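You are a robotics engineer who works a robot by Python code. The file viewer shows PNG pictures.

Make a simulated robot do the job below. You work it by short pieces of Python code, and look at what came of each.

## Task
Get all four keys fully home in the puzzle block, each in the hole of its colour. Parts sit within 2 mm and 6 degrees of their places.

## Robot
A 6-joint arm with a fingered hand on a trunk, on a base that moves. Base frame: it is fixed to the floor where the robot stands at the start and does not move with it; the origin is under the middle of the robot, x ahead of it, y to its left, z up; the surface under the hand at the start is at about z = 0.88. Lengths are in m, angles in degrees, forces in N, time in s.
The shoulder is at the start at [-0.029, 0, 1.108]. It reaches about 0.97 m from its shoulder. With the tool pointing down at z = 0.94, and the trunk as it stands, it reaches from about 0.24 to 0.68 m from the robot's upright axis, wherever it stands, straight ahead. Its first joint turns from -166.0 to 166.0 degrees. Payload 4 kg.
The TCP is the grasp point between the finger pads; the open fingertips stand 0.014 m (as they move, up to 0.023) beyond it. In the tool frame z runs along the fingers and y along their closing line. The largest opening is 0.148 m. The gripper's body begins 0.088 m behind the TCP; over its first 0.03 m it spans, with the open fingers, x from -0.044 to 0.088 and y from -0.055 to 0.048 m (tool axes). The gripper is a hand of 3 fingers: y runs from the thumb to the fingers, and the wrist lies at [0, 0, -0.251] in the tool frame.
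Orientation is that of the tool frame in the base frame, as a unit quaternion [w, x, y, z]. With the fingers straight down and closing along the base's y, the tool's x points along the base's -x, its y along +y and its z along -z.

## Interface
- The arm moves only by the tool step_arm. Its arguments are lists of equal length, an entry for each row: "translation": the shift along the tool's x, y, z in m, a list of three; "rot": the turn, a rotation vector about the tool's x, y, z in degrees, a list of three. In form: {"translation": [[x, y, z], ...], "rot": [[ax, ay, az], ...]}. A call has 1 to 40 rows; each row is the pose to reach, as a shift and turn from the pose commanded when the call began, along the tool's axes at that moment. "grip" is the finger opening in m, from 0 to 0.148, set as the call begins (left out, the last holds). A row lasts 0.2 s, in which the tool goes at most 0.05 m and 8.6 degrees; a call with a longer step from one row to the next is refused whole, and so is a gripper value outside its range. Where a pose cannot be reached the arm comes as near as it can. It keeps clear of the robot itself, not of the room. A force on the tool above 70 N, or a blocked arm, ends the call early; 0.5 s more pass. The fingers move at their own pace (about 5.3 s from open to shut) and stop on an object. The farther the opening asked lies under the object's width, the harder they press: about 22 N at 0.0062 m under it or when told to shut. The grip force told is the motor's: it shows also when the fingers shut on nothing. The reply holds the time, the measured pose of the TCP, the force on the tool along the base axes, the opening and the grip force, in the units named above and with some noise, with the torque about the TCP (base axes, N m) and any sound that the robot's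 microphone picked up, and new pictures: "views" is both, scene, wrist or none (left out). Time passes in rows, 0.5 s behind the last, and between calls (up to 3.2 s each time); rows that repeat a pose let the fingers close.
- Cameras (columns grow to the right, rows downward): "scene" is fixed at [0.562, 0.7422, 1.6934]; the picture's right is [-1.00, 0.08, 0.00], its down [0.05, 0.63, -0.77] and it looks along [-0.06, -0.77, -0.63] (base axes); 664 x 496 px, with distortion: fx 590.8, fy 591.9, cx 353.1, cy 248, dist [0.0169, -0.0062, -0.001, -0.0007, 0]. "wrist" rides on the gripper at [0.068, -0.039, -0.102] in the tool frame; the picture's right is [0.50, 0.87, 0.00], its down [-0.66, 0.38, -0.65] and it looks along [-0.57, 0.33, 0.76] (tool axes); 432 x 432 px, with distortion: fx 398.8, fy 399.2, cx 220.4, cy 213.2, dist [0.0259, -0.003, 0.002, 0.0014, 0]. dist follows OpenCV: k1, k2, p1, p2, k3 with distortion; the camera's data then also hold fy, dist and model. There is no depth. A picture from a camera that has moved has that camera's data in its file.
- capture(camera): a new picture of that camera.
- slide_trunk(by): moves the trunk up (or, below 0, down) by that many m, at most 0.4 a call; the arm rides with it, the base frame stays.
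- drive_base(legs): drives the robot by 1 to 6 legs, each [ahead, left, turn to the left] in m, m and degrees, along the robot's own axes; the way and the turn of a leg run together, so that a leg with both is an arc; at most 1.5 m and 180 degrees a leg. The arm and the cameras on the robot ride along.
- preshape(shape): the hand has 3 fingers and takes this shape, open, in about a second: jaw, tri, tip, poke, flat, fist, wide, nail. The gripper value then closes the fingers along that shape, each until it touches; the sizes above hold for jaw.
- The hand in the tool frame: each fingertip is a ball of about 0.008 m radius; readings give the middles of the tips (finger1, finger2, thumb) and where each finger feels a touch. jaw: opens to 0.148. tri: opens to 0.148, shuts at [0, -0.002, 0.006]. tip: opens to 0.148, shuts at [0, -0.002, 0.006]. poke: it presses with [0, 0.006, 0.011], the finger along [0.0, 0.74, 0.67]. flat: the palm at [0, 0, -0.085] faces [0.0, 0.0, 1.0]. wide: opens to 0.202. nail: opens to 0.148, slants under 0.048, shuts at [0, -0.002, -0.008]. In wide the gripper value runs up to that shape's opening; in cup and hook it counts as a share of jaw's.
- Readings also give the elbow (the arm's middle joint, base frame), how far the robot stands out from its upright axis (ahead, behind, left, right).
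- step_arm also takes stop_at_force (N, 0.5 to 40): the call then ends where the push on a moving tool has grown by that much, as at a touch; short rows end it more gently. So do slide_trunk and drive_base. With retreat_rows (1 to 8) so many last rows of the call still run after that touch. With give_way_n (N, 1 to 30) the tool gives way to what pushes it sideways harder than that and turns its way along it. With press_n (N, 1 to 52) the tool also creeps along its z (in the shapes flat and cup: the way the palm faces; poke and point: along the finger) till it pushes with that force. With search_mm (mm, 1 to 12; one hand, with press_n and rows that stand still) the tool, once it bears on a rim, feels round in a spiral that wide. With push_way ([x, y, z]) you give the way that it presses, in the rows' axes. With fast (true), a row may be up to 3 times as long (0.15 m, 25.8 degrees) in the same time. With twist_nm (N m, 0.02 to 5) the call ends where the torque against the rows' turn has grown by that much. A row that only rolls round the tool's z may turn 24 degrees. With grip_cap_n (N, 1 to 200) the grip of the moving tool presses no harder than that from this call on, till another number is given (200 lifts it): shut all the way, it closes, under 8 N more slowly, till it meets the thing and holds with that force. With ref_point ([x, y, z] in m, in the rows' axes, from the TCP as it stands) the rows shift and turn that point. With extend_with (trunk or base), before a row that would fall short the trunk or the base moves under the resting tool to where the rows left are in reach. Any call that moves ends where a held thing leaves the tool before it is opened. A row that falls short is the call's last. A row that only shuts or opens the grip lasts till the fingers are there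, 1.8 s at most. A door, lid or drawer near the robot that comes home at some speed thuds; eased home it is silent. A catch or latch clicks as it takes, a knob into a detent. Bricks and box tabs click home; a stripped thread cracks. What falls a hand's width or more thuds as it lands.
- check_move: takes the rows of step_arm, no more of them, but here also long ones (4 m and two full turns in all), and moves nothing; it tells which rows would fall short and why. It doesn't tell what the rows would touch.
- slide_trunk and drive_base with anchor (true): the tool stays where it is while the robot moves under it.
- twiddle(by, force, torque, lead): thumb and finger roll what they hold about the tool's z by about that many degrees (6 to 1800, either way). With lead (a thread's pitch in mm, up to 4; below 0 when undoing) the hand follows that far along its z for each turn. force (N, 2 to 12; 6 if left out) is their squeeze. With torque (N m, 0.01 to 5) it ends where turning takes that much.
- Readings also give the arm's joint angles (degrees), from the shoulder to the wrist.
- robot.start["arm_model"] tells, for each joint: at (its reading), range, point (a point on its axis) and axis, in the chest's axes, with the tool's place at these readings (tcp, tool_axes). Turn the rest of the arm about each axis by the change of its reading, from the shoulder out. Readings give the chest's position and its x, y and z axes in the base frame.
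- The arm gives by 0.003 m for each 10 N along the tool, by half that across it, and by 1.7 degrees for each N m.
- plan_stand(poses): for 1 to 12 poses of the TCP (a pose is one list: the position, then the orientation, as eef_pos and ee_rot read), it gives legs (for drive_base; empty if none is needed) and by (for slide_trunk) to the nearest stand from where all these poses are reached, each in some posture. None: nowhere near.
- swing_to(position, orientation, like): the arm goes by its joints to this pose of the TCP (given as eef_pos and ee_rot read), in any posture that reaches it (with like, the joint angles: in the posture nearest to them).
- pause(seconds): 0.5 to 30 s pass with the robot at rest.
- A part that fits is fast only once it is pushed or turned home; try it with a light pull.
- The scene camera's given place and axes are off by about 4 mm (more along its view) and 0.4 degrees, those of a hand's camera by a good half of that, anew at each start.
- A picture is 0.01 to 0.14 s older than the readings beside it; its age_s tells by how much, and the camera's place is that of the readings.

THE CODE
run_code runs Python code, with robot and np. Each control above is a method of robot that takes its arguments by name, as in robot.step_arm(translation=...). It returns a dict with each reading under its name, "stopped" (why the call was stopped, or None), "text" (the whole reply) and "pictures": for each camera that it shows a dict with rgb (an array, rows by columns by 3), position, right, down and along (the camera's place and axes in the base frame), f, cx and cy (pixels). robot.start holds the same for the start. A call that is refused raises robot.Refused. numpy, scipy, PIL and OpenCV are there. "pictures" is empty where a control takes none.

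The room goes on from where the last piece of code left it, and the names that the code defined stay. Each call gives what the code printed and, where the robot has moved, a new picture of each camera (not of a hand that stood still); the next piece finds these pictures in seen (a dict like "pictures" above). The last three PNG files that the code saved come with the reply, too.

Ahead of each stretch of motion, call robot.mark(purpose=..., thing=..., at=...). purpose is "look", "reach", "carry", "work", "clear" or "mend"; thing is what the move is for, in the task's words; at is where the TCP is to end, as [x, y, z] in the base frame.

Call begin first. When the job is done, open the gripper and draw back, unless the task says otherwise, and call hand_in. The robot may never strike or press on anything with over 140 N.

Request:
begin()

```text
The code runs in /workdir/runs/start0.
time_s: 0.0
eef_pos: [0.3495, -0.1861, 1.1853]
ee_rot: [-0.001, 0.0, 1.0, 0.001]
contact_force: [-0.1, 0.1, -0.4]
wrist_torque: [0.04, -0.03, 0.0]
finger_gap: 0.1478
grasp_force: 0.0
shape: jaw
fingertips: [[0.0706, 0.0408, 0.0064], [-0.0712, 0.0408, 0.0066], [0.0001, -0.0823, 0.0068]]
joint angles: [29.6, -1.5, 0.0, 96.8, 4.3, 77.3, -120.3]
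elbow: [0.0515, -0.0105, 1.4758]
trunk travel left (down, up): [-0.26, 0.057]
robot x, y, heading: [-0.0016, -0.0014, -0.1]
stands out: [0.433, 0.288, 0.357, 0.276]
chest position: [-0.0584, 0.0007, 1.1134]
chest axes: [[0.9892, 0.0, -0.1468], [0.0, 1.0, 0.0], [0.1468, 0.0, 0.9892]]
at 0 s; pictures: scene, wrist
```

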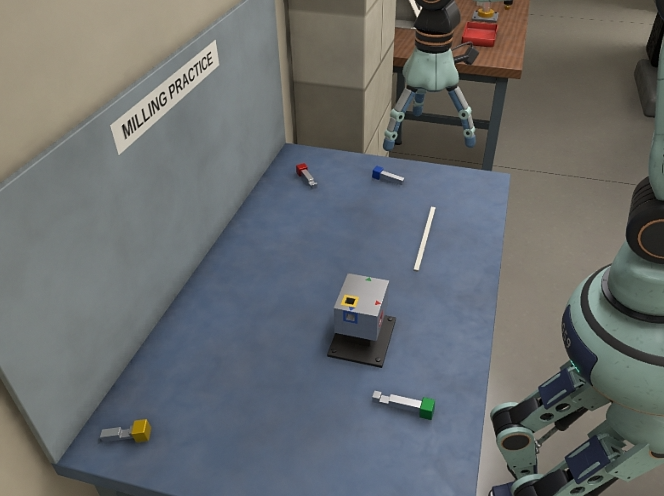

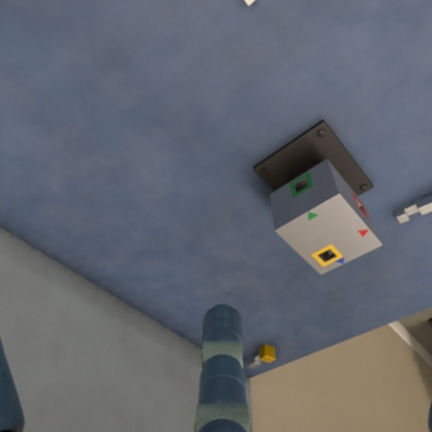

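```python
import numpy as np, cv2, json
from PIL import Image
print({k:v for k,v in robot.start.items() if k not in('pictures',)})
for k,p in robot.start['pictures'].items():
    print(k,{a:b for a,b in p.items() if a!='rgb'})
def crop(p,x0,y0,x1,y1,s,name):
    im=Image.fromarray(p['rgb'] if isinstance(p,dict) else p).crop((x0,y0,x1,y1)); im=im.resize((int((x1-x0)*s),int((y1-y0)*s)),Image.BICUBIC); im.save(name); return im
S=robot.start['pictures']['scene'];W=robot.start['pictures']['wrist']
crop(S,300,250,460,430,6,'a.png');crop(W,230,100,432,300,5,'b.png');crop(S,270,140,430,220,7,'c.png')
```

```text
{'stopped': None, 'text': 'time_s: 0.0\neef_pos: [0.3495, -0.1861, 1.1853]\nee_rot: [-0.001, 0.0, 1.0, 0.001]\ncontact_force: [-0.1, 0.1, -0.4]\nwrist_torque: [0.04, -0.03, 0.0]\nfinger_gap: 0.1478\ngrasp_force: 0.0\nshape: jaw\nfingertips: [[0.0706, 0.0408, 0.0064], [-0.0712, 0.0408, 0.0066], [0.0001, -0.0823, 0.0068]]\njoint angles: [29.6, -1.5, 0.0, 96.8, 4.3, 77.3, -120.3]\nelbow: [0.0515, -0.0105, 1.4758]\ntrunk travel left (down, up): [-0.26, 0.057]\nrobot x, y, heading: [-0.0016, -0.0014, -0.1]\nstands out: [0.433, 0.288, 0.357, 0.276]\nchest position: [-0.0584, 0.0007, 1.1134]\nchest axes: [[0.9892, 0.0, -0.1468], [0.0, 1.0, 0.0], [0.1468, 0.0, 0.9892]]', 'time_s': 0.0, 'eef_pos': [0.3495, -0.1861, 1.1853], 'ee_rot': [-0.001, 0.0, 1.0, 0.001], 'contact_force': [-0.1, 0.1, -0.4], 'wrist_torque': [0.04, -0.03, 0.0], 'finger_gap': 0.1478, 'grasp_force': 0.0, 'shape': 'jaw', 'fingertips': [[0.0706, 0.0408, 0.0064], [-0.0712, 0.0408, 0.0066], [0.0001, -0.0823, 0.0068]], 'joint angles': [29.6, -1.5, 0.0, 96.8, 4.3, 77.3, -120.3], 'elbow': [0.0515, -0.0105, 1.4758], 'trunk travel left (down, up)': [-0.26, 0.057], 'robot x, y, heading': [-0.0016, -0.0014, -0.1], 'stands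 out': [0.433, 0.288, 0.357, 0.276], 'chest position': [-0.0584, 0.0007, 1.1134], 'chest axes': [[0.9892, 0.0, -0.1468], [0.0, 1.0, 0.0], [0.1468, 0.0, 0.9892]], 'arm_model': {'at': [29.6, -1.5, 0.0, 96.83, 4.27, 77.34, -120.26], 'range': [[-164.0, 164.0], [-84.0, 118.0], [0.0, 0.0], [2.0, 147.0], [-164.0, 164.0], [-115.0, 115.0], [-172.0, 172.0]], 'point': [[0.03, 0.0, -0.1675], [0.03, 0.0, 0.0], [0.0274, 0.0015, 0.1123], [0.0545, -0.0139, 0.3753], [0.1533, -0.0701, 0.4028], [0.3568, -0.1856, 0.381], [0.3671, -0.1856, 0.3118]], 'axis': [[0.0, 0.0, -1.0], [0.4939, 0.8695, 0.0], [0.0, 0.0, 0.0], [0.4939, 0.8695, 0.0], [0.8658, -0.4918, -0.0929], [0.4985, 0.8637, 0.0741], [0.147, -0.0001, -0.9891]], 'slides': [False, False, False, False, False, False, False], 'tcp': [0.3937, -0.1856, 0.1331], 'tool_axes': [[-0.9891, 0.0, -0.147], [0.0, 1.0, -0.0001], [0.147, -0.0001, -0.9891]]}}
scene {'position': array([0.562 , 0.7422, 1.6934]), 'right': array([-0.9969,  0.079 ,  0.    ]), 'down': array([ 0.05  ,  0.6311, -0.7741]), 'along': array([-0.0612, -0.7717, -0.6331]), 'f': 590.8, 'cx': 353.1, 'cy': 248.0, 'fy': 591.9, 'dist': array([ 0.0169, -0.0062, -0.001 , -0.0007,  0.    ]), 'model': 'radial', 'age_s': 0.024}
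wrist {'position': array([ 0.2823, -0.2255,  1.2879]), 'right': array([-0.5  ,  0.866,  0.001]), 'down': array([0.6554, 0.3777, 0.654 ]), 'along': array([ 0.566 ,  0.3277, -0.7564]), 'f': 398.8, 'cx': 220.4, 'cy': 213.2, 'fy': 399.2, 'dist': array([ 0.0259, -0.003 ,  0.002 ,  0.0014,  0.    ]), 'model': 'radial', 'age_s': 0.039}
at 0 s; pictures: a.png, b.png, c.png
```

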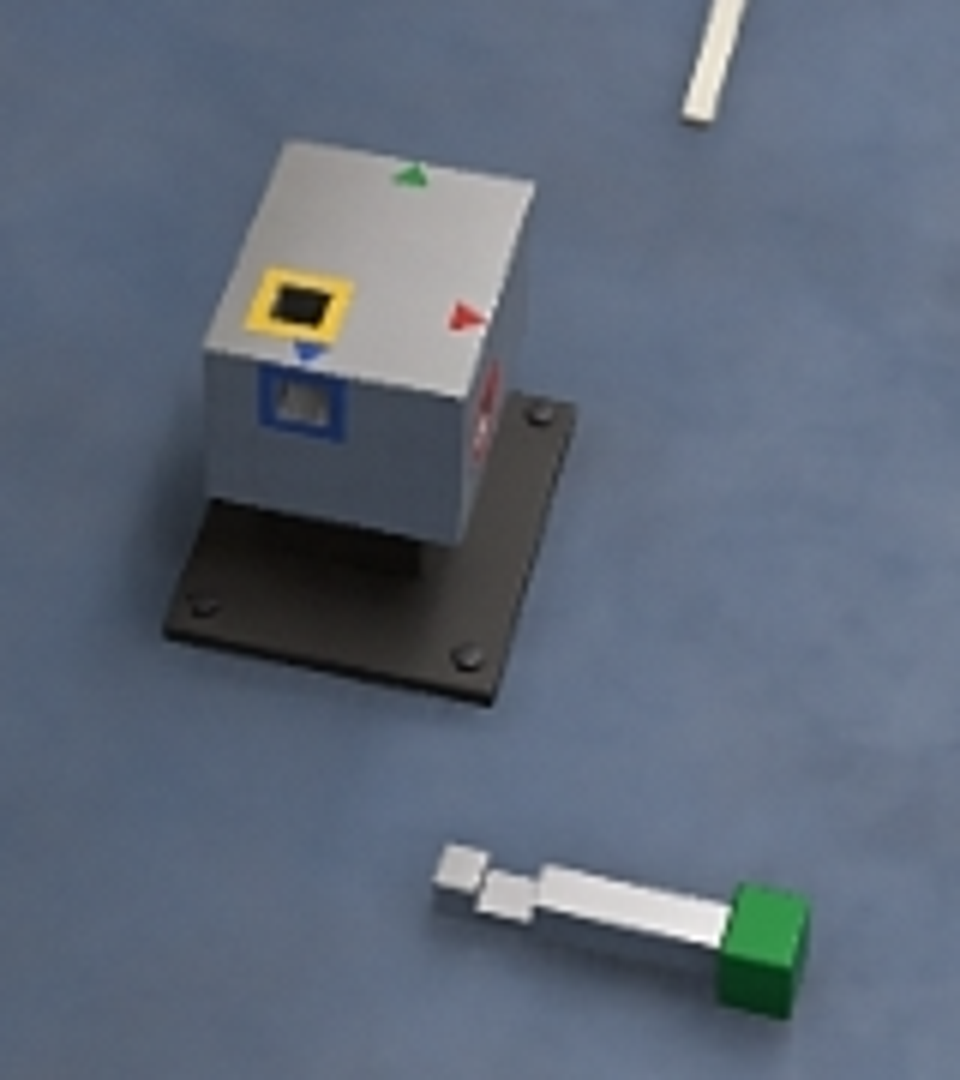

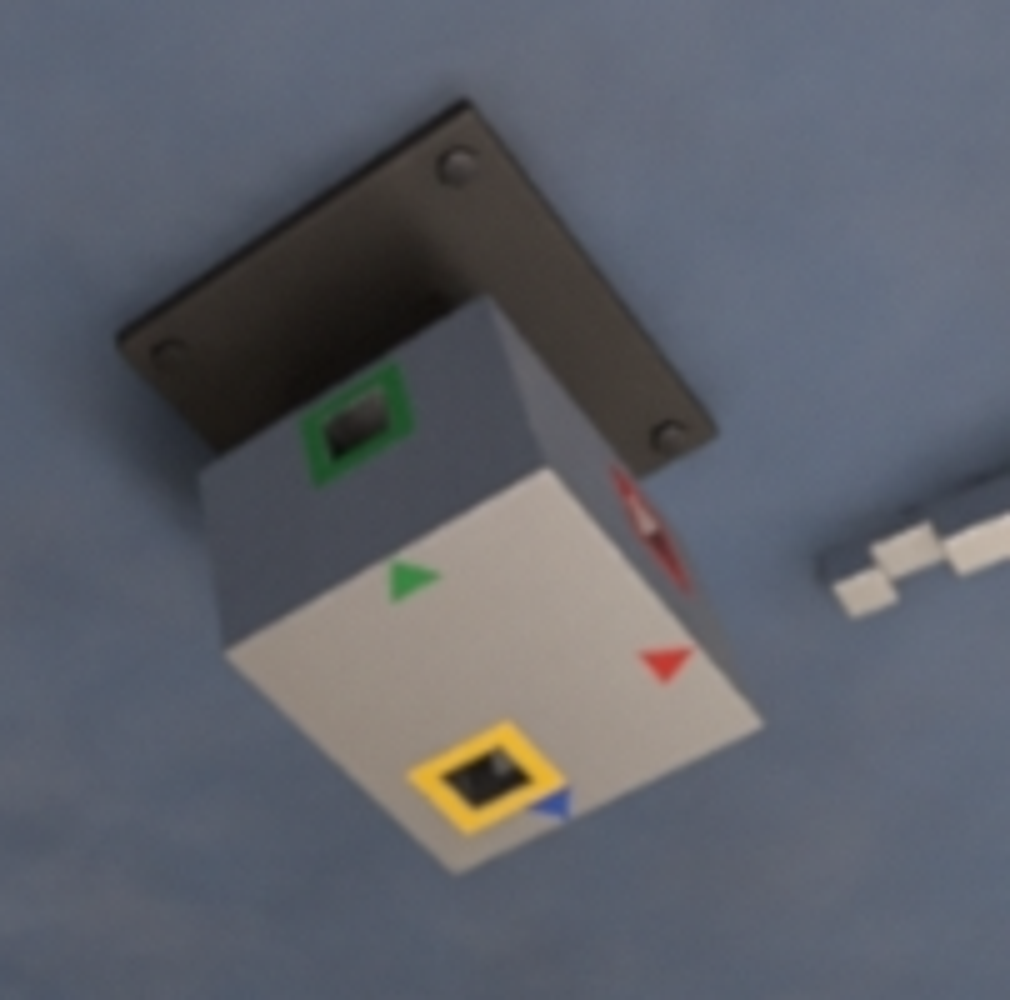

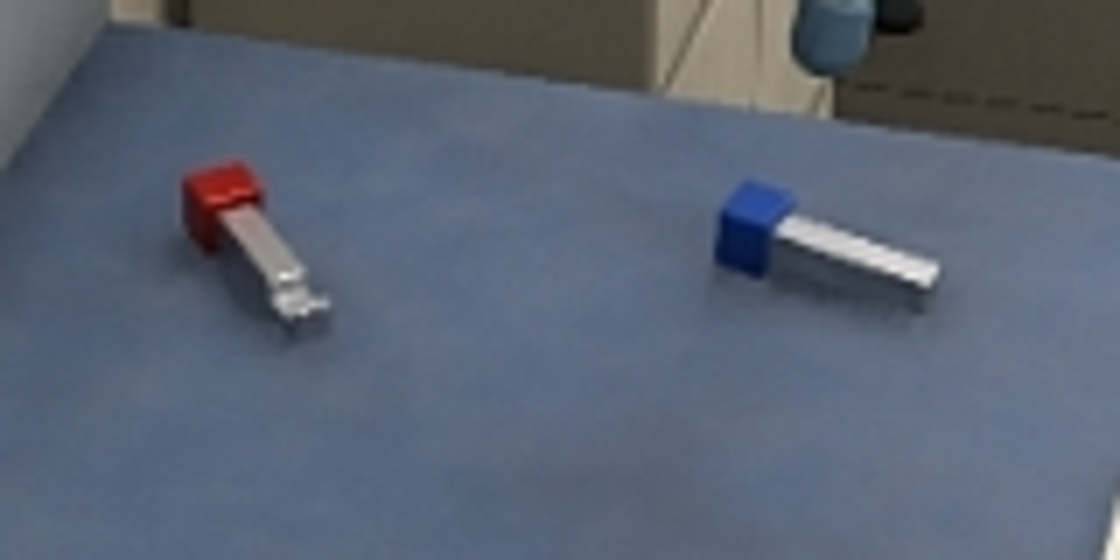

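```python
def avg(cam,n=8):
    ps=[robot.capture(camera=cam)['pictures'][cam] for _ in range(n)]
    p=dict(ps[-1]); p['rgb']=np.clip(np.mean([q['rgb'].astype(float) for q in ps],0)+.5,0,255).astype(np.uint8)
    for k in('position','right','down','along'): p[k]=np.mean([q[k] for q in ps],0)
    return p
S0=avg('scene',12);W0=avg('wrist',12)
crop(S0,90,405,170,455,13,'a.png');crop(S0,365,380,445,430,13,'b.png');crop(S0,285,155,335,200,20,'c.png')
```

```text
at 0 s; pictures: a.png, b.png, c.png
```

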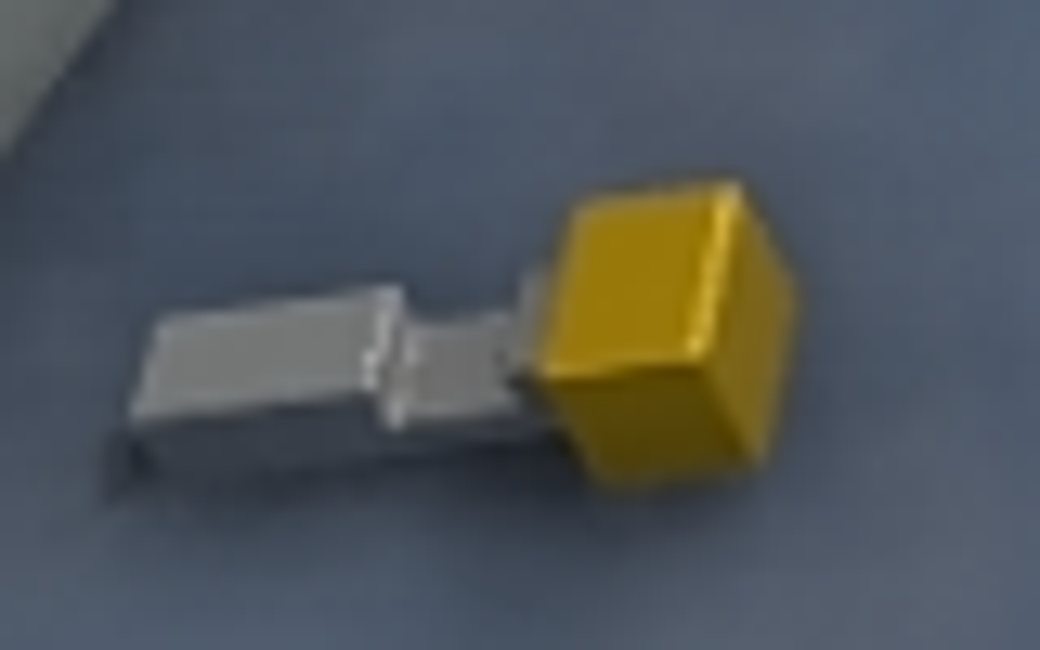

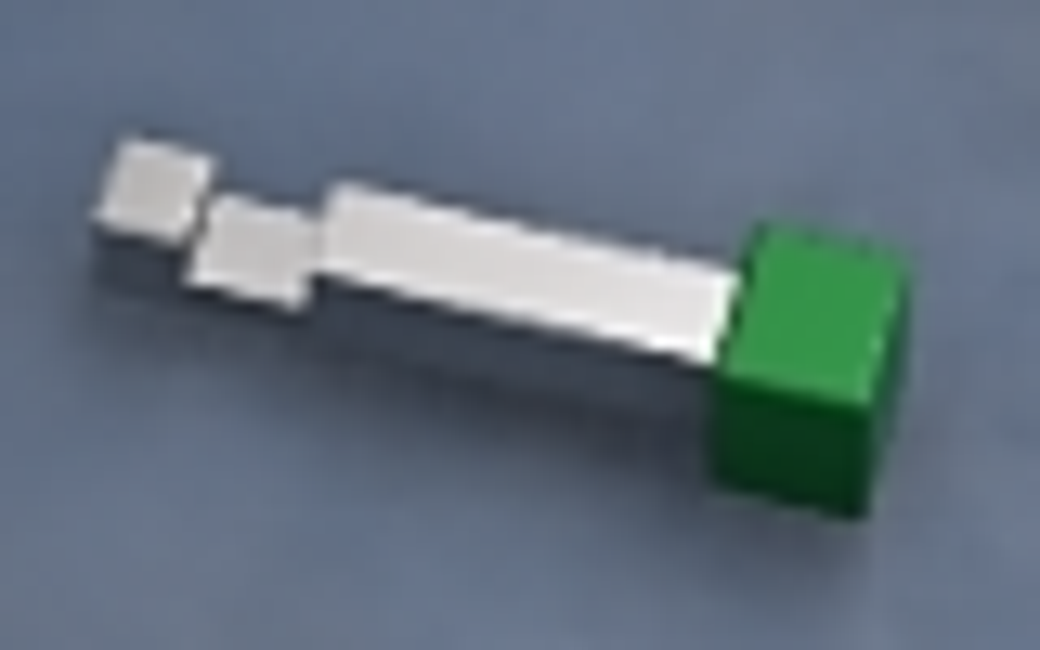

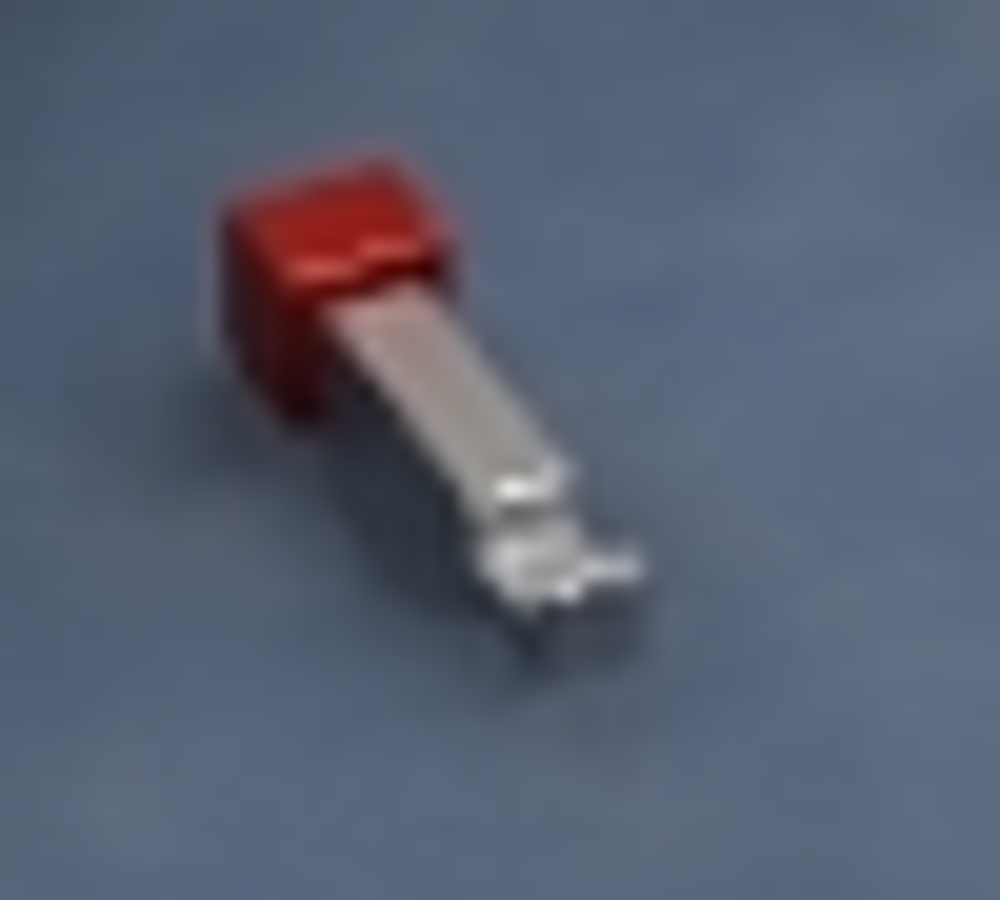

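```python
crop(S0,320,265,405,375,10,'a.png');crop(W0,245,110,395,285,6,'b.png');crop(S0,365,155,415,200,20,'c.png')
```

```text
at 0 s; pictures: a.png, b.png, c.png
```

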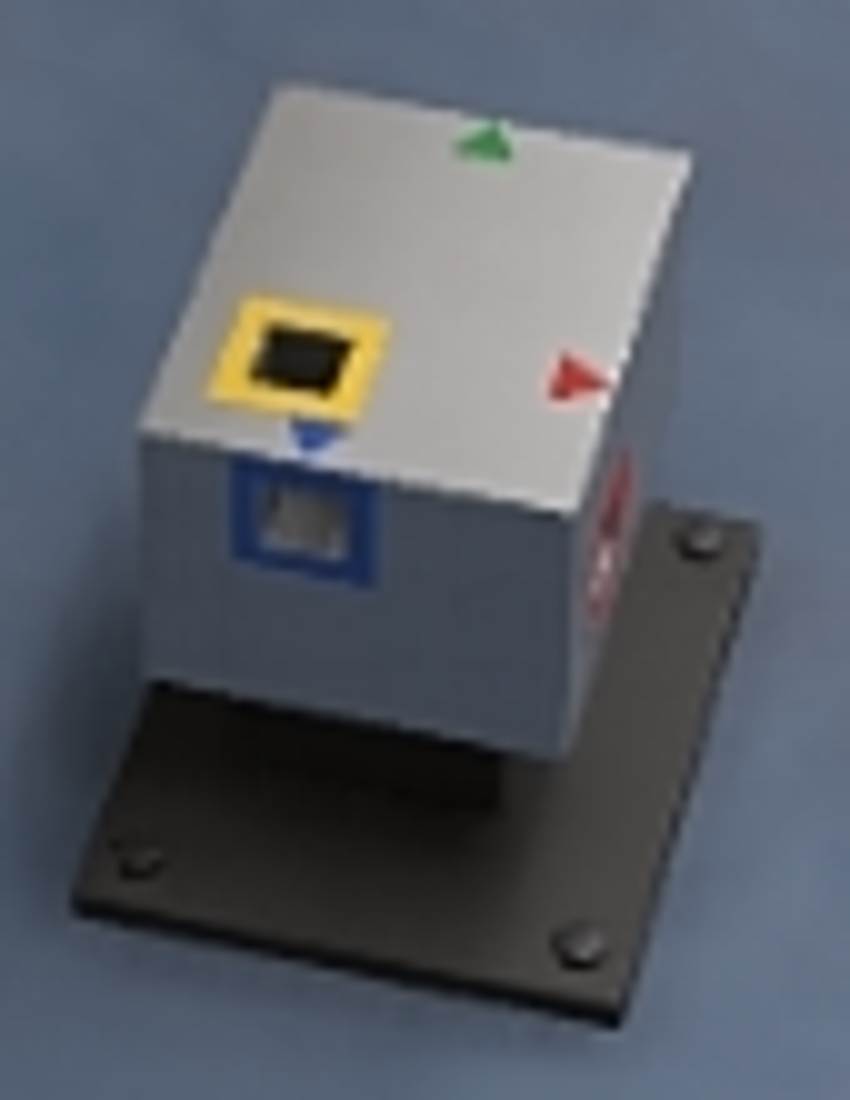

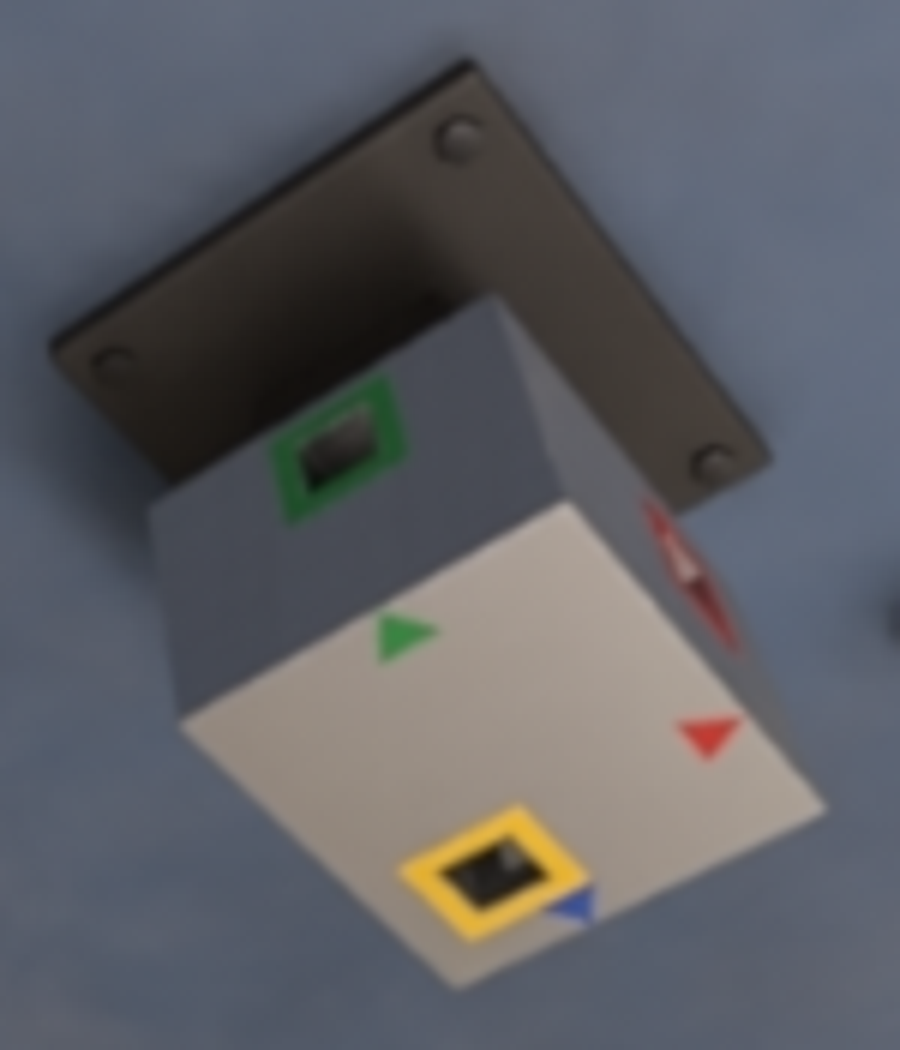

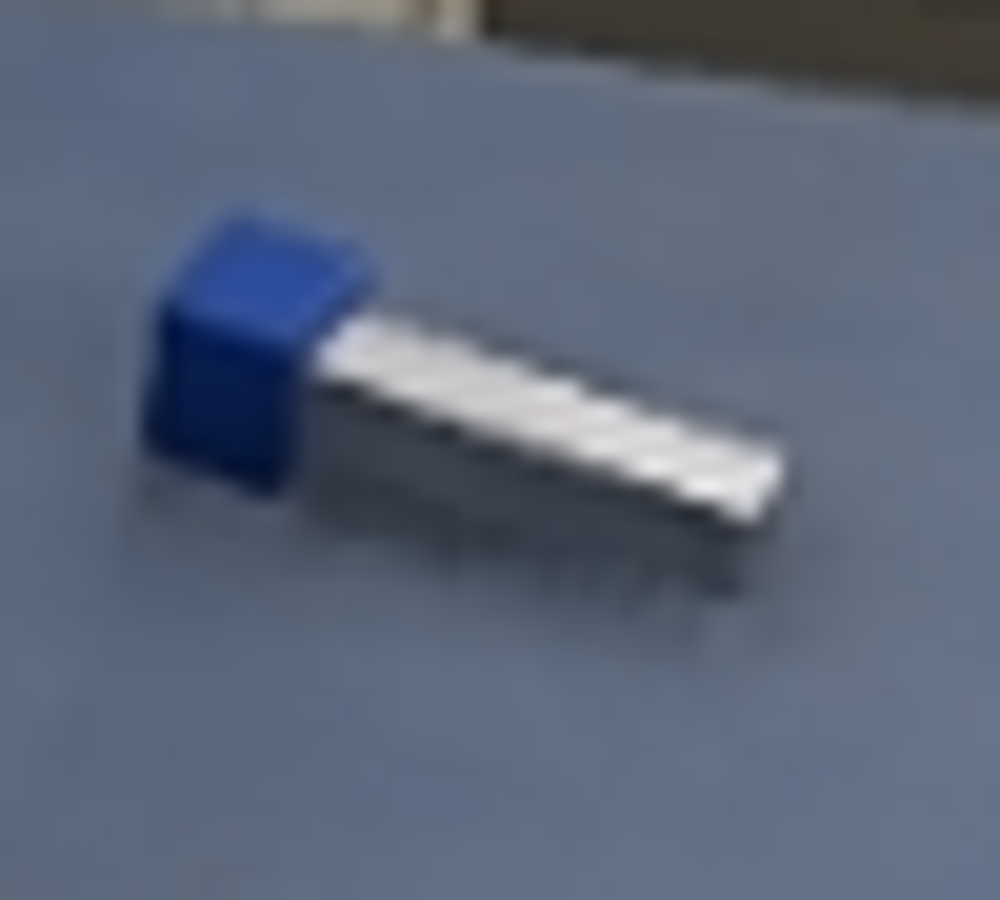

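```python
from scipy.spatial.transform import Rotation as Rot
from scipy.optimize import least_squares
np.set_printoptions(precision=4,suppress=True,linewidth=150)
def Km(p): return np.array([[p['f'],0,p['cx']],[0,p['fy'],p['cy']],[0,0,1.]])
def Rm(p):
    M=np.stack([p['right'],p['down'],p['along']],1); u,_,v=np.linalg.svd(M); return u@v
def ray(p,uv):
    n=cv2.undistortPoints(np.array([[uv]],float),Km(p),np.array(p['dist'],float))[0,0]
    d=Rm(p)@np.array([n[0],n[1],1]); return np.array(p['position'],float),d/np.linalg.norm(d)
def proj(p,X):
    X=np.atleast_2d(np.array(X,float)); Xc=(X-p['position'])@Rm(p)
    return cv2.projectPoints(Xc,np.zeros(3),np.zeros(3),Km(p),np.array(p['dist'],float))[0][:,0]
def onz(p,uv,z):
    o,d=ray(p,uv); return o+d*(z-o[2])/d[2]
def tri(obs):
    A=np.zeros((3,3));b=np.zeros(3);rs=[ray(p,uv) for p,uv in obs]
    for o,d in rs: M=np.eye(3)-np.outer(d,d);A+=M;b+=M@o
    X=np.linalg.solve(A,b); return X,[np.linalg.norm(np.cross(X-o,d)) for o,d in rs]
def cp(x0,y0,s): return lambda X,Y:(x0+X/s-.5,y0+Y/s-.5)
s=cp(320,265,10);w=cp(245,110,6)
pairs={'top+x-y':((277,84),(180,724)),'top-x-y':((692,153),(568,500)),'top-x+y':((577,513),(828,808)),'top+x+y':((138,428),(457,992)),
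'yellow':((301,360),(494,873)),'gtri':((487,145),(400,635)),'rtri':((574,379),(709,734)),'bolt-x-y':((701,541),(458,138)),'bolt-x+y':((580,945),(714,463)),'plate-x+y':((625,1010),(772,460)),'plate-x-y':((762,522),(472,66))}
P={}
for k,(a,b) in pairs.items():
    P[k],e=tri([(S0,s(*a)),(W0,w(*b))]);print(k,P[k],np.array(e))
c=[P[k] for k in list(P)[:4]]
for i in range(4): d=c[(i+1)%4]-c[i];print(np.linalg.norm(d),np.degrees(np.arctan2(d[1],d[0])))
```

```text
top+x-y [ 0.5044 -0.0389  0.9913] [0.0071 0.0071]
top-x-y [ 0.4329 -0.0153  0.9926] [0.0068 0.0068]
top-x+y [0.4627 0.0695 0.9923] [0.0066 0.0066]
top+x+y [0.5339 0.0457 0.9924] [0.0066 0.0066]
yellow [0.5055 0.0309 0.9918] [0.0067 0.0067]
gtri [ 0.4687 -0.0199  0.9922] [0.0069 0.0069]
rtri [0.4597 0.039  0.9926] [0.0068 0.0068]
bolt-x-y [ 0.4266 -0.0183  0.8922] [0.007 0.007]
bolt-x+y [0.4597 0.076  0.892 ] [0.0071 0.0071]
plate-x+y [0.4537 0.0881 0.8891] [0.0065 0.0065]
plate-x-y [ 0.4143 -0.0245  0.8901] [0.0069 0.0069]
0.07529493338825541 161.76798119140912
0.08993594139347702 70.61096930489941
0.07510427633160523 -18.49310728214463
0.08959665314167943 -109.27855123742607
at 0 s; pictures: none, as the robot has not moved
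```

```python
def blockframe(p,cs,z=0.992):
    c=[onz(p,u,z) for u in cs]; o=np.mean(c,0); ex=(c[0]-c[1]+c[3]-c[2])/2; ey=(c[2]-c[1]+c[3]-c[0])/2
    print(o,np.linalg.norm(ex),np.linalg.norm(ey),np.degrees(np.arctan2(ex[1],ex[0])),np.degrees(np.arctan2(ey[1],ey[0]))-90)
    return o,ex,ey
def onplane(p,uv,q,n):
    o,d=ray(p,uv); return o+d*((q-o)@n)/(d@n)
def loc(X,F): 
    o,ex,ey=F; return np.linalg.solve(np.stack([ex/np.linalg.norm(ex),ey/np.linalg.norm(ey),[0,0,1]],1),X-o)*1000
ks=list(pairs)[:4]
FS=blockframe(S0,[s(*pairs[k][0]) for k in ks]);FW=blockframe(W0,[w(*pairs[k][1]) for k in ks])
Z=np.array([0,0,1.])
def face(F,f):
    o,ex,ey=F
    return {'+y':(o+ey/2,np.cross(ex,Z)),'-y':(o-ey/2,np.cross(ex,Z)),'-x':(o-ex/2,np.cross(ey,Z)),'z':(o,Z)}[f]
for nm,p,F,f,pts in[('blue',S0,FS,'+y',[s(305,520),s(232,455),s(380,483),s(376,591),s(233,560),s(265,485),s(346,560),s(146,678),s(567,762)]),
 ('green',W0,FW,'-y',[w(339,450),w(270,440),w(390,372),w(409,460),w(287,528),w(299,452),w(379,446),w(150,510),w(495,293)]),
 ('redW',W0,FW,'-x',[w(692,578),w(642,492),w(742,660)]),('redS',S0,FS,'-x',[s(610,538)]),
 ('yelW',W0,FW,'z',[w(494,873),w(397,871),w(521,803),w(591,878),w(471,943),w(438,873),w(510,835),w(551,876),w(480,913),w(400,635),w(709,734),w(578,905)]),('yelS',S0,FS,'z',[s(301,360),s(487,145),s(574,379),s(314,435)])]:
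    print(nm)
    for u in pts: print('  ',loc(onplane(p,u,*face(F,f)),F).round(1))
# keys
g=cp(365,380,13);y=cp(90,405,13);r=cp(285,155,20);b=cp(365,155,20)
for nm,pts in[('green head',[(g(762,222),.904),(g(912,252),.904),(g(868,405),.904),(g(718,372),.904),(g(712,485),.88),(g(865,520),.88)]),
 ('green shaft',[(g(125,135),.893),(g(95,220),.893),(g(217,157),.894),(g(183,243),.894),(g(337,180),.895),(g(310,270),.895),(g(742,272),.898),(g(712,365),.898)]),
 ('yellow head',[(y(578,203),.904),(y(738,180),.904),(y(700,358),.904),(y(540,378),.904),(y(603,492),.88),(y(762,468),.88)]),
 ('yellow shaft',[(y(160,318),.893),(y(130,420),.893),(y(402,288),.896),(y(372,388),.896),(y(530,272),.898)]),
 ('red',[(r(222,205),.904),(r(390,160),.904),(r(455,243),.904),(r(290,290),.904),(r(520,610),.893),(r(642,570),.893),(r(520,485),.895)]),
 ('blue',[(b(240,205),.904),(b(380,255),.904),(b(300,345),.904),(b(162,305),.904),(b(790,455),.893),(b(750,522),.893)])]:
    print(nm)
    for u,z in pts: print('  ',onz(S0,u,z))
print('table',[onz(S0,u,.88) for u in[(510,174),(476,495),(286,144),(56,468)]])
print('strip',[onz(S0,u,.88) for u in[(433,208),(417,269)]])
```

```text
[0.4893 0.0106 0.992 ] 0.07536698367994085 0.08983615993524768 -19.0822435257657 -19.21720464278083
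[0.4762 0.0163 0.992 ] 0.07431355533326314 0.08972739936191627 -19.212805100269133 -19.693385133129468
blue
   [  8.8  44.9 -14. ]
   [21.3 44.9 -1.9]
   [-4.1 44.9 -2. ]
   [ -3.6  44.9 -27.9]
   [ 21.4  44.9 -27. ]
   [15.6 44.9 -7.5]
   [  1.7  44.9 -21.8]
   [ 37.4  44.9 -60.5]
   [-37.4  44.9 -61. ]
green
   [ -2.6 -44.9 -42.9]
   [  9.7 -44.9 -56.8]
   [-15.5 -44.9 -54.7]
   [-14.3 -44.9 -29.8]
   [ 10.2 -44.9 -31.4]
   [  4.8 -44.9 -48.8]
   [ -9.9 -44.9 -37.7]
   [ 36.6 -44.9 -58.4]
   [-37.5 -44.9 -58. ]
redW
   [-37.2  15.8 -36.2]
   [-37.2   4.7 -50.5]
   [-37.2  27.9 -24.4]
redS
   [-37.7  15.8 -35.5]
yelW
   [15.3 21.4  0. ]
   [28.3  9.7  0. ]
   [2.6 9.  0. ]
   [ 2.8 33.8  0. ]
   [28.2 34.9  0. ]
   [23.  14.9  0. ]
   [ 8.2 14.7  0. ]
   [ 8.  28.7  0. ]
   [22.7 28.9  0. ]
   [ -2.1 -37.8   0. ]
   [-30.   15.2   0. ]
   [ 8.1 38.5  0. ]
yelS
   [15.5 22.1  0. ]
   [ -2.3 -38.3   0. ]
   [-30.2  14.9   0. ]
   [ 8.8 38.7  0. ]
green head
   [0.4029 0.1659 0.904 ]
   [0.3852 0.1718 0.904 ]
   [0.3946 0.1935 0.904 ]
   [0.412  0.1873 0.904 ]
   [0.4109 0.1868 0.88  ]
   [0.393  0.1933 0.88  ]
green shaft
   [0.4792 0.1383 0.893 ]
   [0.4844 0.151  0.893 ]
   [0.468  0.1434 0.894 ]
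   [0.4738 0.1561 0.894 ]
   [0.4535 0.1488 0.895 ]
   [0.4586 0.1621 0.895 ]
   [0.4054 0.1688 0.898 ]
   [0.4114 0.1821 0.898 ]
yellow head
   [0.8581 0.1735 0.904 ]
   [0.8398 0.1718 0.904 ]
   [0.8395 0.1962 0.904 ]
   [0.8576 0.1974 0.904 ]
   [0.8558 0.1972 0.88  ]
   [0.8376 0.1955 0.88  ]
yellow shaft
   [0.9085 0.1778 0.893 ]
   [0.9085 0.1916 0.893 ]
   [0.8795 0.178  0.896 ]
   [0.88   0.1916 0.896 ]
   [0.8641 0.1785 0.898 ]
red
   [ 0.6052 -0.5647  0.904 ]
   [ 0.5838 -0.574   0.904 ]
   [ 0.5759 -0.5532  0.904 ]
   [ 0.5968 -0.5436  0.904 ]
   [ 0.5698 -0.4851  0.893 ]
   [ 0.5545 -0.4929  0.893 ]
   [ 0.5691 -0.5102  0.895 ]
blue
   [ 0.3999 -0.5485  0.904 ]
   [ 0.3835 -0.5352  0.904 ]
   [ 0.396  -0.5148  0.904 ]
   [ 0.4123 -0.5255  0.904 ]
   [ 0.3355 -0.5018  0.893 ]
   [ 0.3426 -0.487   0.893 ]
table [array([ 0.0588, -0.5154,  0.88  ]), array([0.3514, 0.3231, 0.88  ]), array([ 0.6325, -0.7158,  0.88  ]), array([0.965 , 0.2312, 0.88  ])]
strip [array([ 0.2828, -0.3833,  0.88  ]), array([ 0.3561, -0.1699,  0.88  ])]
at 0 s; pictures: none, as the robot has not moved
```

```python
im=crop(S0,370,0,495,160,7,'a.png');crop(W0,0,0,432,432,2.3,'b.png');crop(S0,0,0,664,496,1.8,'c.png')
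def Rq(q): return Rot.from_quat([q[1],q[2],q[3],q[0]]).as_matrix()
def qR(R): q=Rot.from_matrix(R).as_quat(); return [q[3],q[0],q[1],q[2]]
st=robot.start
R0=Rq(st['ee_rot']);p0=np.array(st['eef_pos'])
tips=p0+np.array(st['fingertips'])@R0.T
print((proj(S0,tips)+.5-[370,0])*7)
print((proj(S0,p0+np.array([[0,0,-.085],[0,0,-.136],[0,0,-.251],[.068,-.039,-.102]])@R0.T)+.5-[370,0])*7)
print(proj(W0,tips))
print(robot.capture(camera='wrist')['text'])
print([m for m in dir(robot) if not m.startswith('_')])
```

```text
[[ 739.5129 1028.1892]
 [ 172.3185 1053.2181]
 [ 373.8822  813.3762]]
[[ 459.477   619.2912]
 [ 478.4376  410.9729]
 [ 526.4156 -115.5889]
 [ 709.1252  476.4372]]
[[490.4443  49.9949]
 [220.7766 319.1553]
 [-46.5594  47.8135]]
taken
['Refused', 'start']
at 0 s; pictures: a.png, b.png, c.png
```

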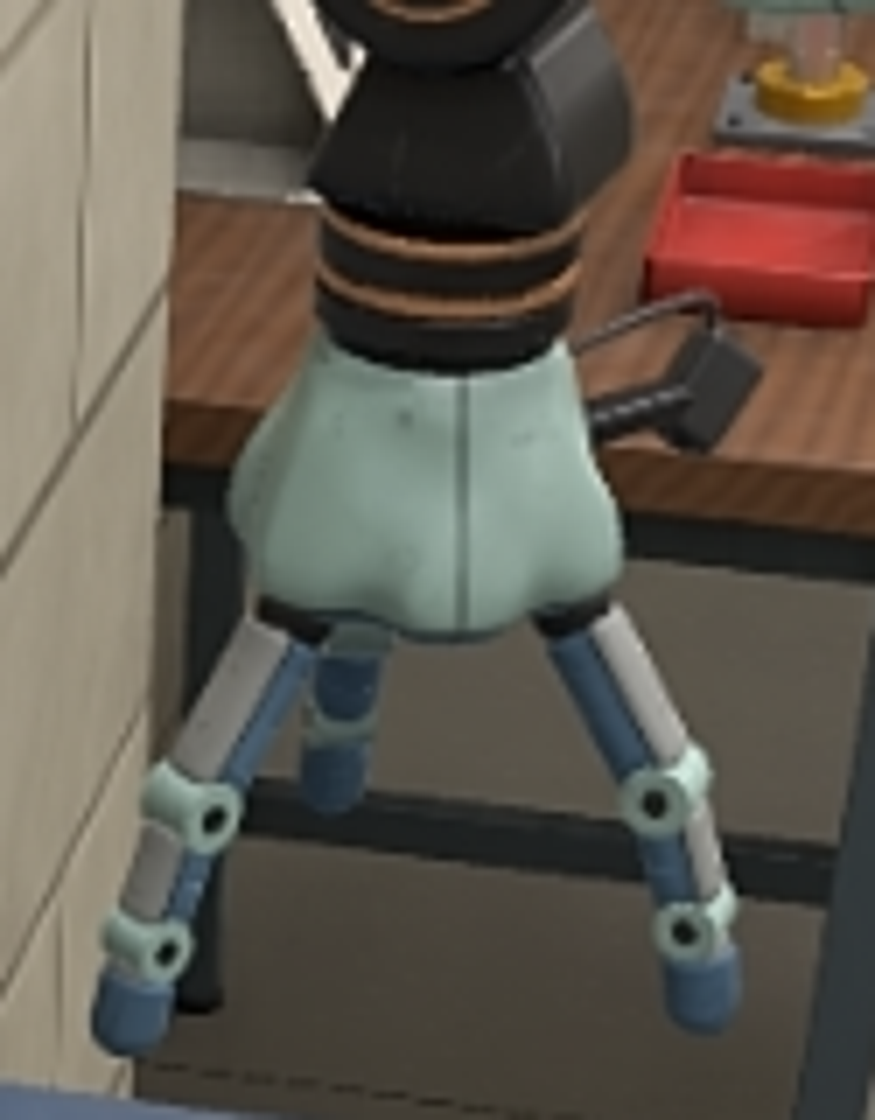

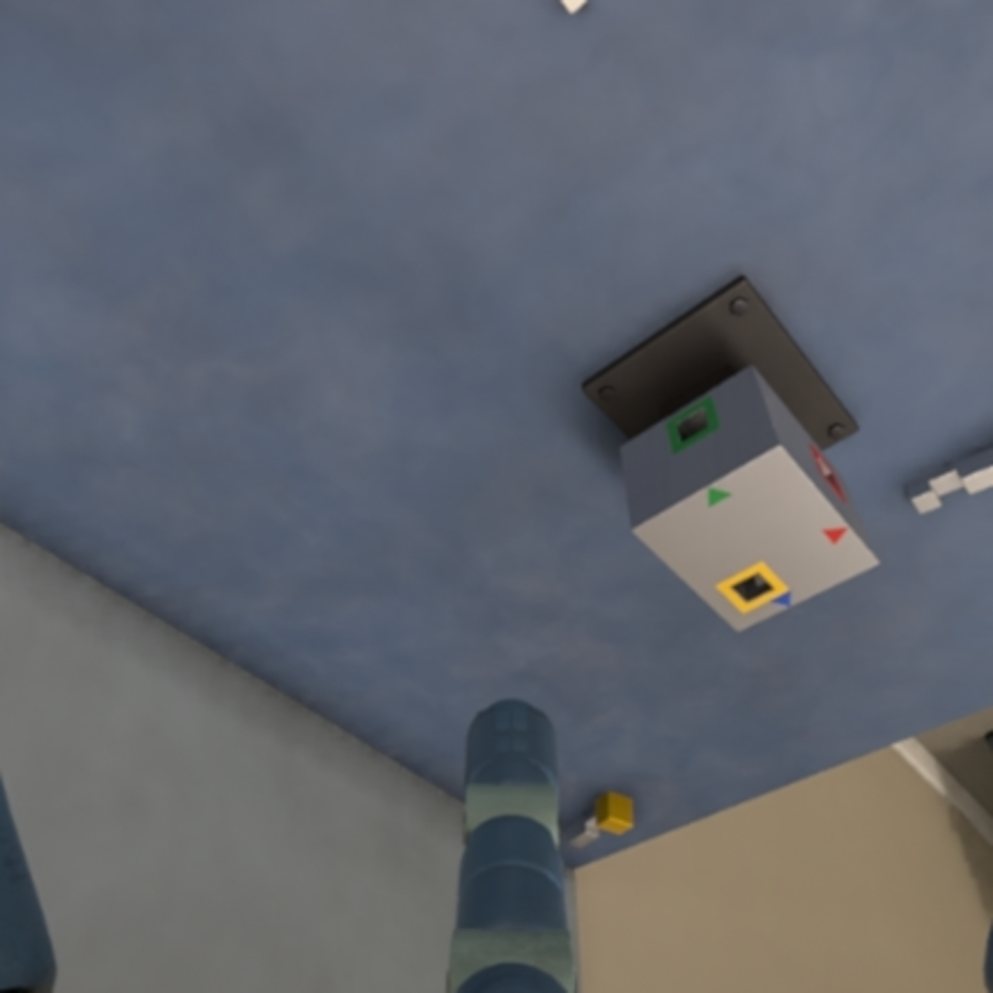

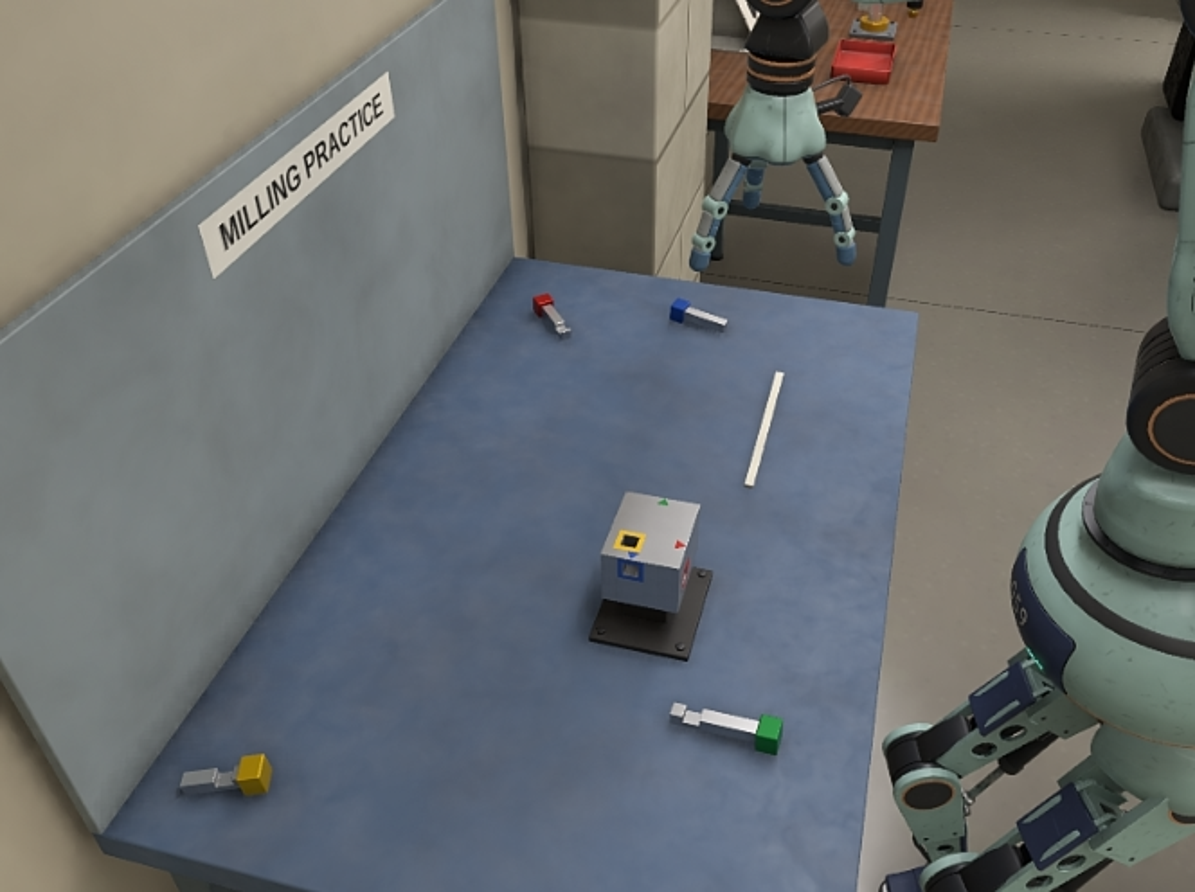

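```python
from scipy.spatial.transform import Slerp
from scipy.interpolate import CubicSpline
Rdown=np.diag([-1.,1,-1])
def Rz(a): return Rot.from_euler('z',a,degrees=True).as_matrix()
last=robot.start
def cur(): return np.array(last['eef_pos']),Rq(last['ee_rot'])
def show(r):
    print(r['text'] if r['stopped'] else '\n'.join(l for l in r['text'].split('\n') if not l.startswith(('chest','stands','elbow','trunk'))))
def path(wps,vs=0.035,va=7.5,start=None,minrows=2):
    p0,R0=start or cur()
    ps=[p0]+[np.array(w[0],float) for w in wps];Rs=[R0]+[w[1] for w in wps]
    d=[max(np.linalg.norm(ps[i+1]-ps[i])/vs,np.degrees(Rot.from_matrix(Rs[i].T@Rs[i+1]).magnitude())/va,1e-3) for i in range(len(wps))]
    t=np.r_[0,np.cumsum(d)];T=t[-1]
    from scipy.interpolate import PchipInterpolator
    f=PchipInterpolator(t,np.array(ps));sl=Slerp(t,Rot.from_matrix(Rs))
    n=max(minrows,int(np.ceil(T+1.4)))
    while True:
        wv=np.minimum(1,np.minimum(np.arange(n)+1,n-np.arange(n))/2.5); u=np.clip(np.cumsum(wv)/wv.sum()*T,0,T)
        P_=f(u);R_=sl(u).as_matrix()
        dp=np.linalg.norm(np.diff(np.vstack([p0,P_]),axis=0),axis=1).max()
        RR=Rot.from_matrix(np.concatenate([[R0],R_]));da=np.degrees((RR[:-1].inv()*RR[1:]).magnitude()).max()
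        if dp<0.048 and da<8.4: break
        n+=1
    return dict(translation=((P_-p0)@R0).tolist(),rot=[Rot.from_matrix(R0.T@R).as_rotvec(degrees=True).tolist() for R in R_])
def step(**k):
    global last
    last=robot.step_arm(**k);show(last);return last
def move(wps,vs=0.035,va=7.5,minrows=2,hold=0,**k):
    rows=path(wps,vs,va,minrows=minrows)
    for _ in range(hold):
        for a in rows: rows[a].append(rows[a][-1])
    return step(**rows,**k)
V={'0':dict(w=W0,s=S0,r=robot.start)}
def snap(name,n=8):
    V[name]=dict(w=avg('wrist',n),s=avg('scene',n),r=last);return V[name]
wp1=([0.362,0.03,1.11],Rz(-55)@Rdown);wp2=([0.385,0.20,0.99],Rz(-112.6)@Rdown)
print(robot.check_move(**path([wp1,wp2,([0.39,0.183,0.897],wp2[1])]))['text'])
robot.mark(purpose='reach',thing='green key',at=[0.391,0.183,0.897])
move([wp1],grip=0.12);v=snap('1')
crop(v['w'],0,0,432,432,2.3,'a.png')
```

```text
every row is in reach
fingertips at the last pose, as now bent (base frame): [[0.457, 0.233, 0.892], [0.402, 0.102, 0.892], [0.316, 0.214, 0.891]]
time_s: 2.3
eef_pos: [0.3618, 0.0339, 1.1121]
ee_rot: [0.002, 0.461, 0.887, 0.0]
contact_force: [-0.6, 1.3, -0.4]
wrist_torque: [-0.01, -0.01, 0.0]
finger_gap: 0.1198
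grasp_force: 0.0
shape: jaw
fingertips: [[0.0599, 0.0348, 0.0058], [-0.0582, 0.0341, 0.0061], [-0.0007, -0.0679, 0.0058]]
joint angles: [-5.5, -4.3, 0.0, 111.9, -1.1, 64.0, -29.1]
joints allow a turn about the tool's z of: [200.0, -140.0]
robot x, y, heading: [-0.0016, -0.0014, -0.1]
at 2 s; pictures: scene, wrist, a.png
```

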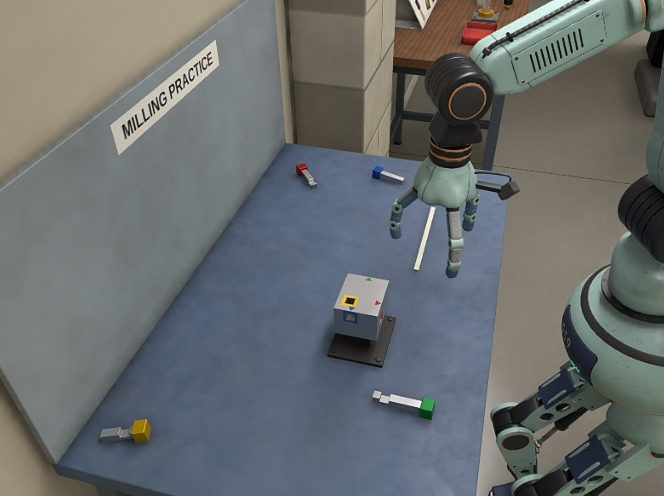

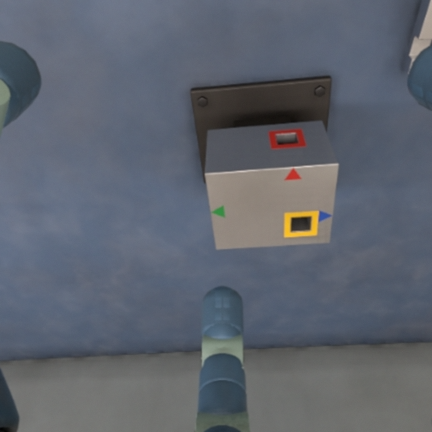

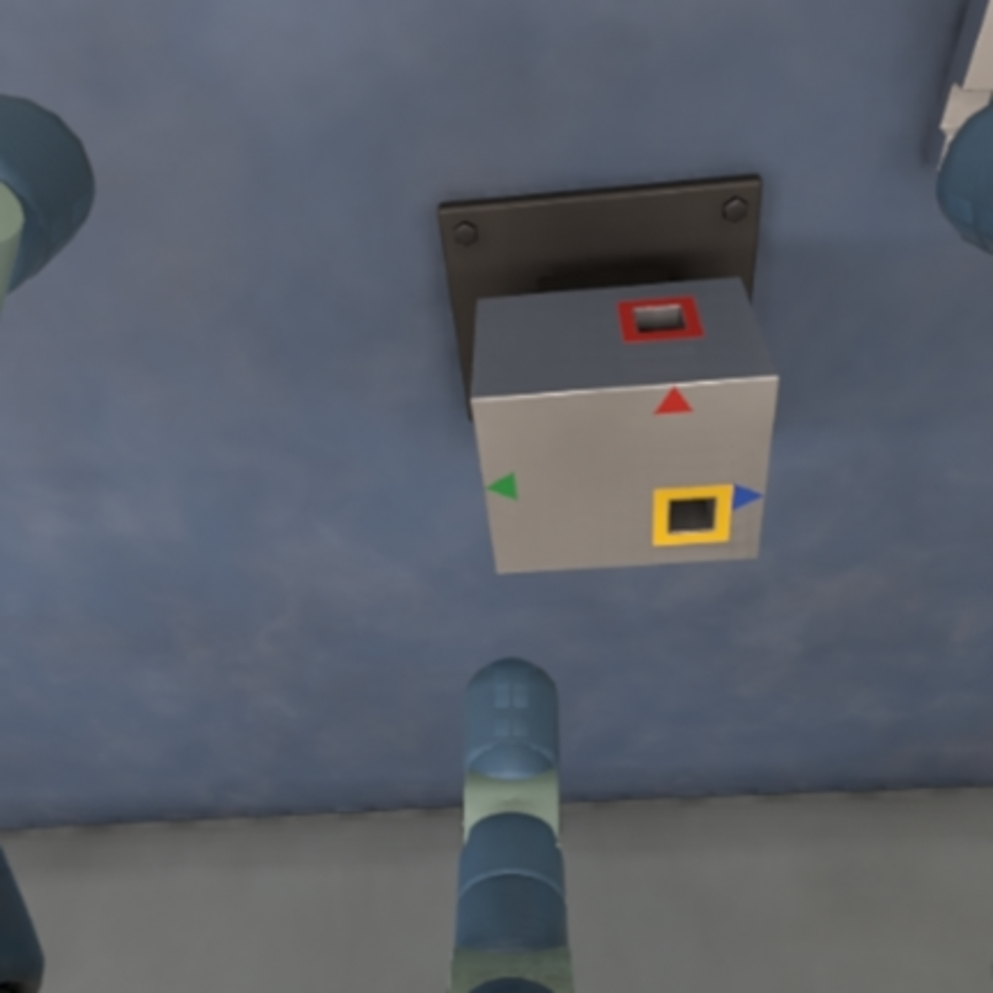

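```python
camp=np.array([0.068,-0.039,-0.102])
print('campos in tool',R0.T@(W['position']-p0));print(R0.T@Rm(W))
Rc=np.stack([[0.5,0.8660254,0],[-0.7564*0.8660254,0.7564*.5,-0.6541],[-0.6541*0.8660254,0.6541*.5,0.7564]],1)
def toolpose(p):
    R=Rm(p)@Rc.T; return p['position']-R@camp,R
print(V['1']['w']['position'],toolpose(V['1']['w'])[0])
for i in range(6):
    c=robot.capture(camera='wrist');p=c['pictures']['wrist'];a,R=toolpose(p);print(p['position'],a,Rot.from_matrix(R@wp1[1].T).as_rotvec(degrees=True))
print(c.keys())
w1=avg('wrist');print(np.abs(w1['rgb'].astype(int)-V['1']['w']['rgb']).max())
crop(w1,180,65,350,260,6,'a.png');crop(V['1']['s'],380,130,530,290,7,'b.png')
```

```text
campos in tool [ 0.0674 -0.0392 -0.1025]
[[ 0.5    -0.6541 -0.5675]
 [ 0.866   0.379   0.3262]
 [ 0.0017 -0.6546  0.756 ]]
[0.2905 0.0667 1.2121] [0.3616 0.0331 1.1103]
[0.2905 0.0667 1.2121] [0.3616 0.0331 1.1103] [-0.1805 -0.0487  0.0696]
[0.2905 0.0667 1.2121] [0.3616 0.0331 1.1103] [-0.1805 -0.0487  0.0696]
[0.2905 0.0667 1.2121] [0.3616 0.0331 1.1103] [-0.1805 -0.0487  0.0696]
[0.2905 0.0667 1.2121] [0.3616 0.0331 1.1103] [-0.1805 -0.0487  0.0696]
[0.2905 0.0667 1.2121] [0.3616 0.0331 1.1103] [-0.1805 -0.0487  0.0696]
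[0.2905 0.0667 1.2121] [0.3616 0.0331 1.1103] [-0.1805 -0.0487  0.0696]
dict_keys(['stopped', 'text', 'taken', 'pictures'])
3
at 2 s; pictures: a.png, b.png
```

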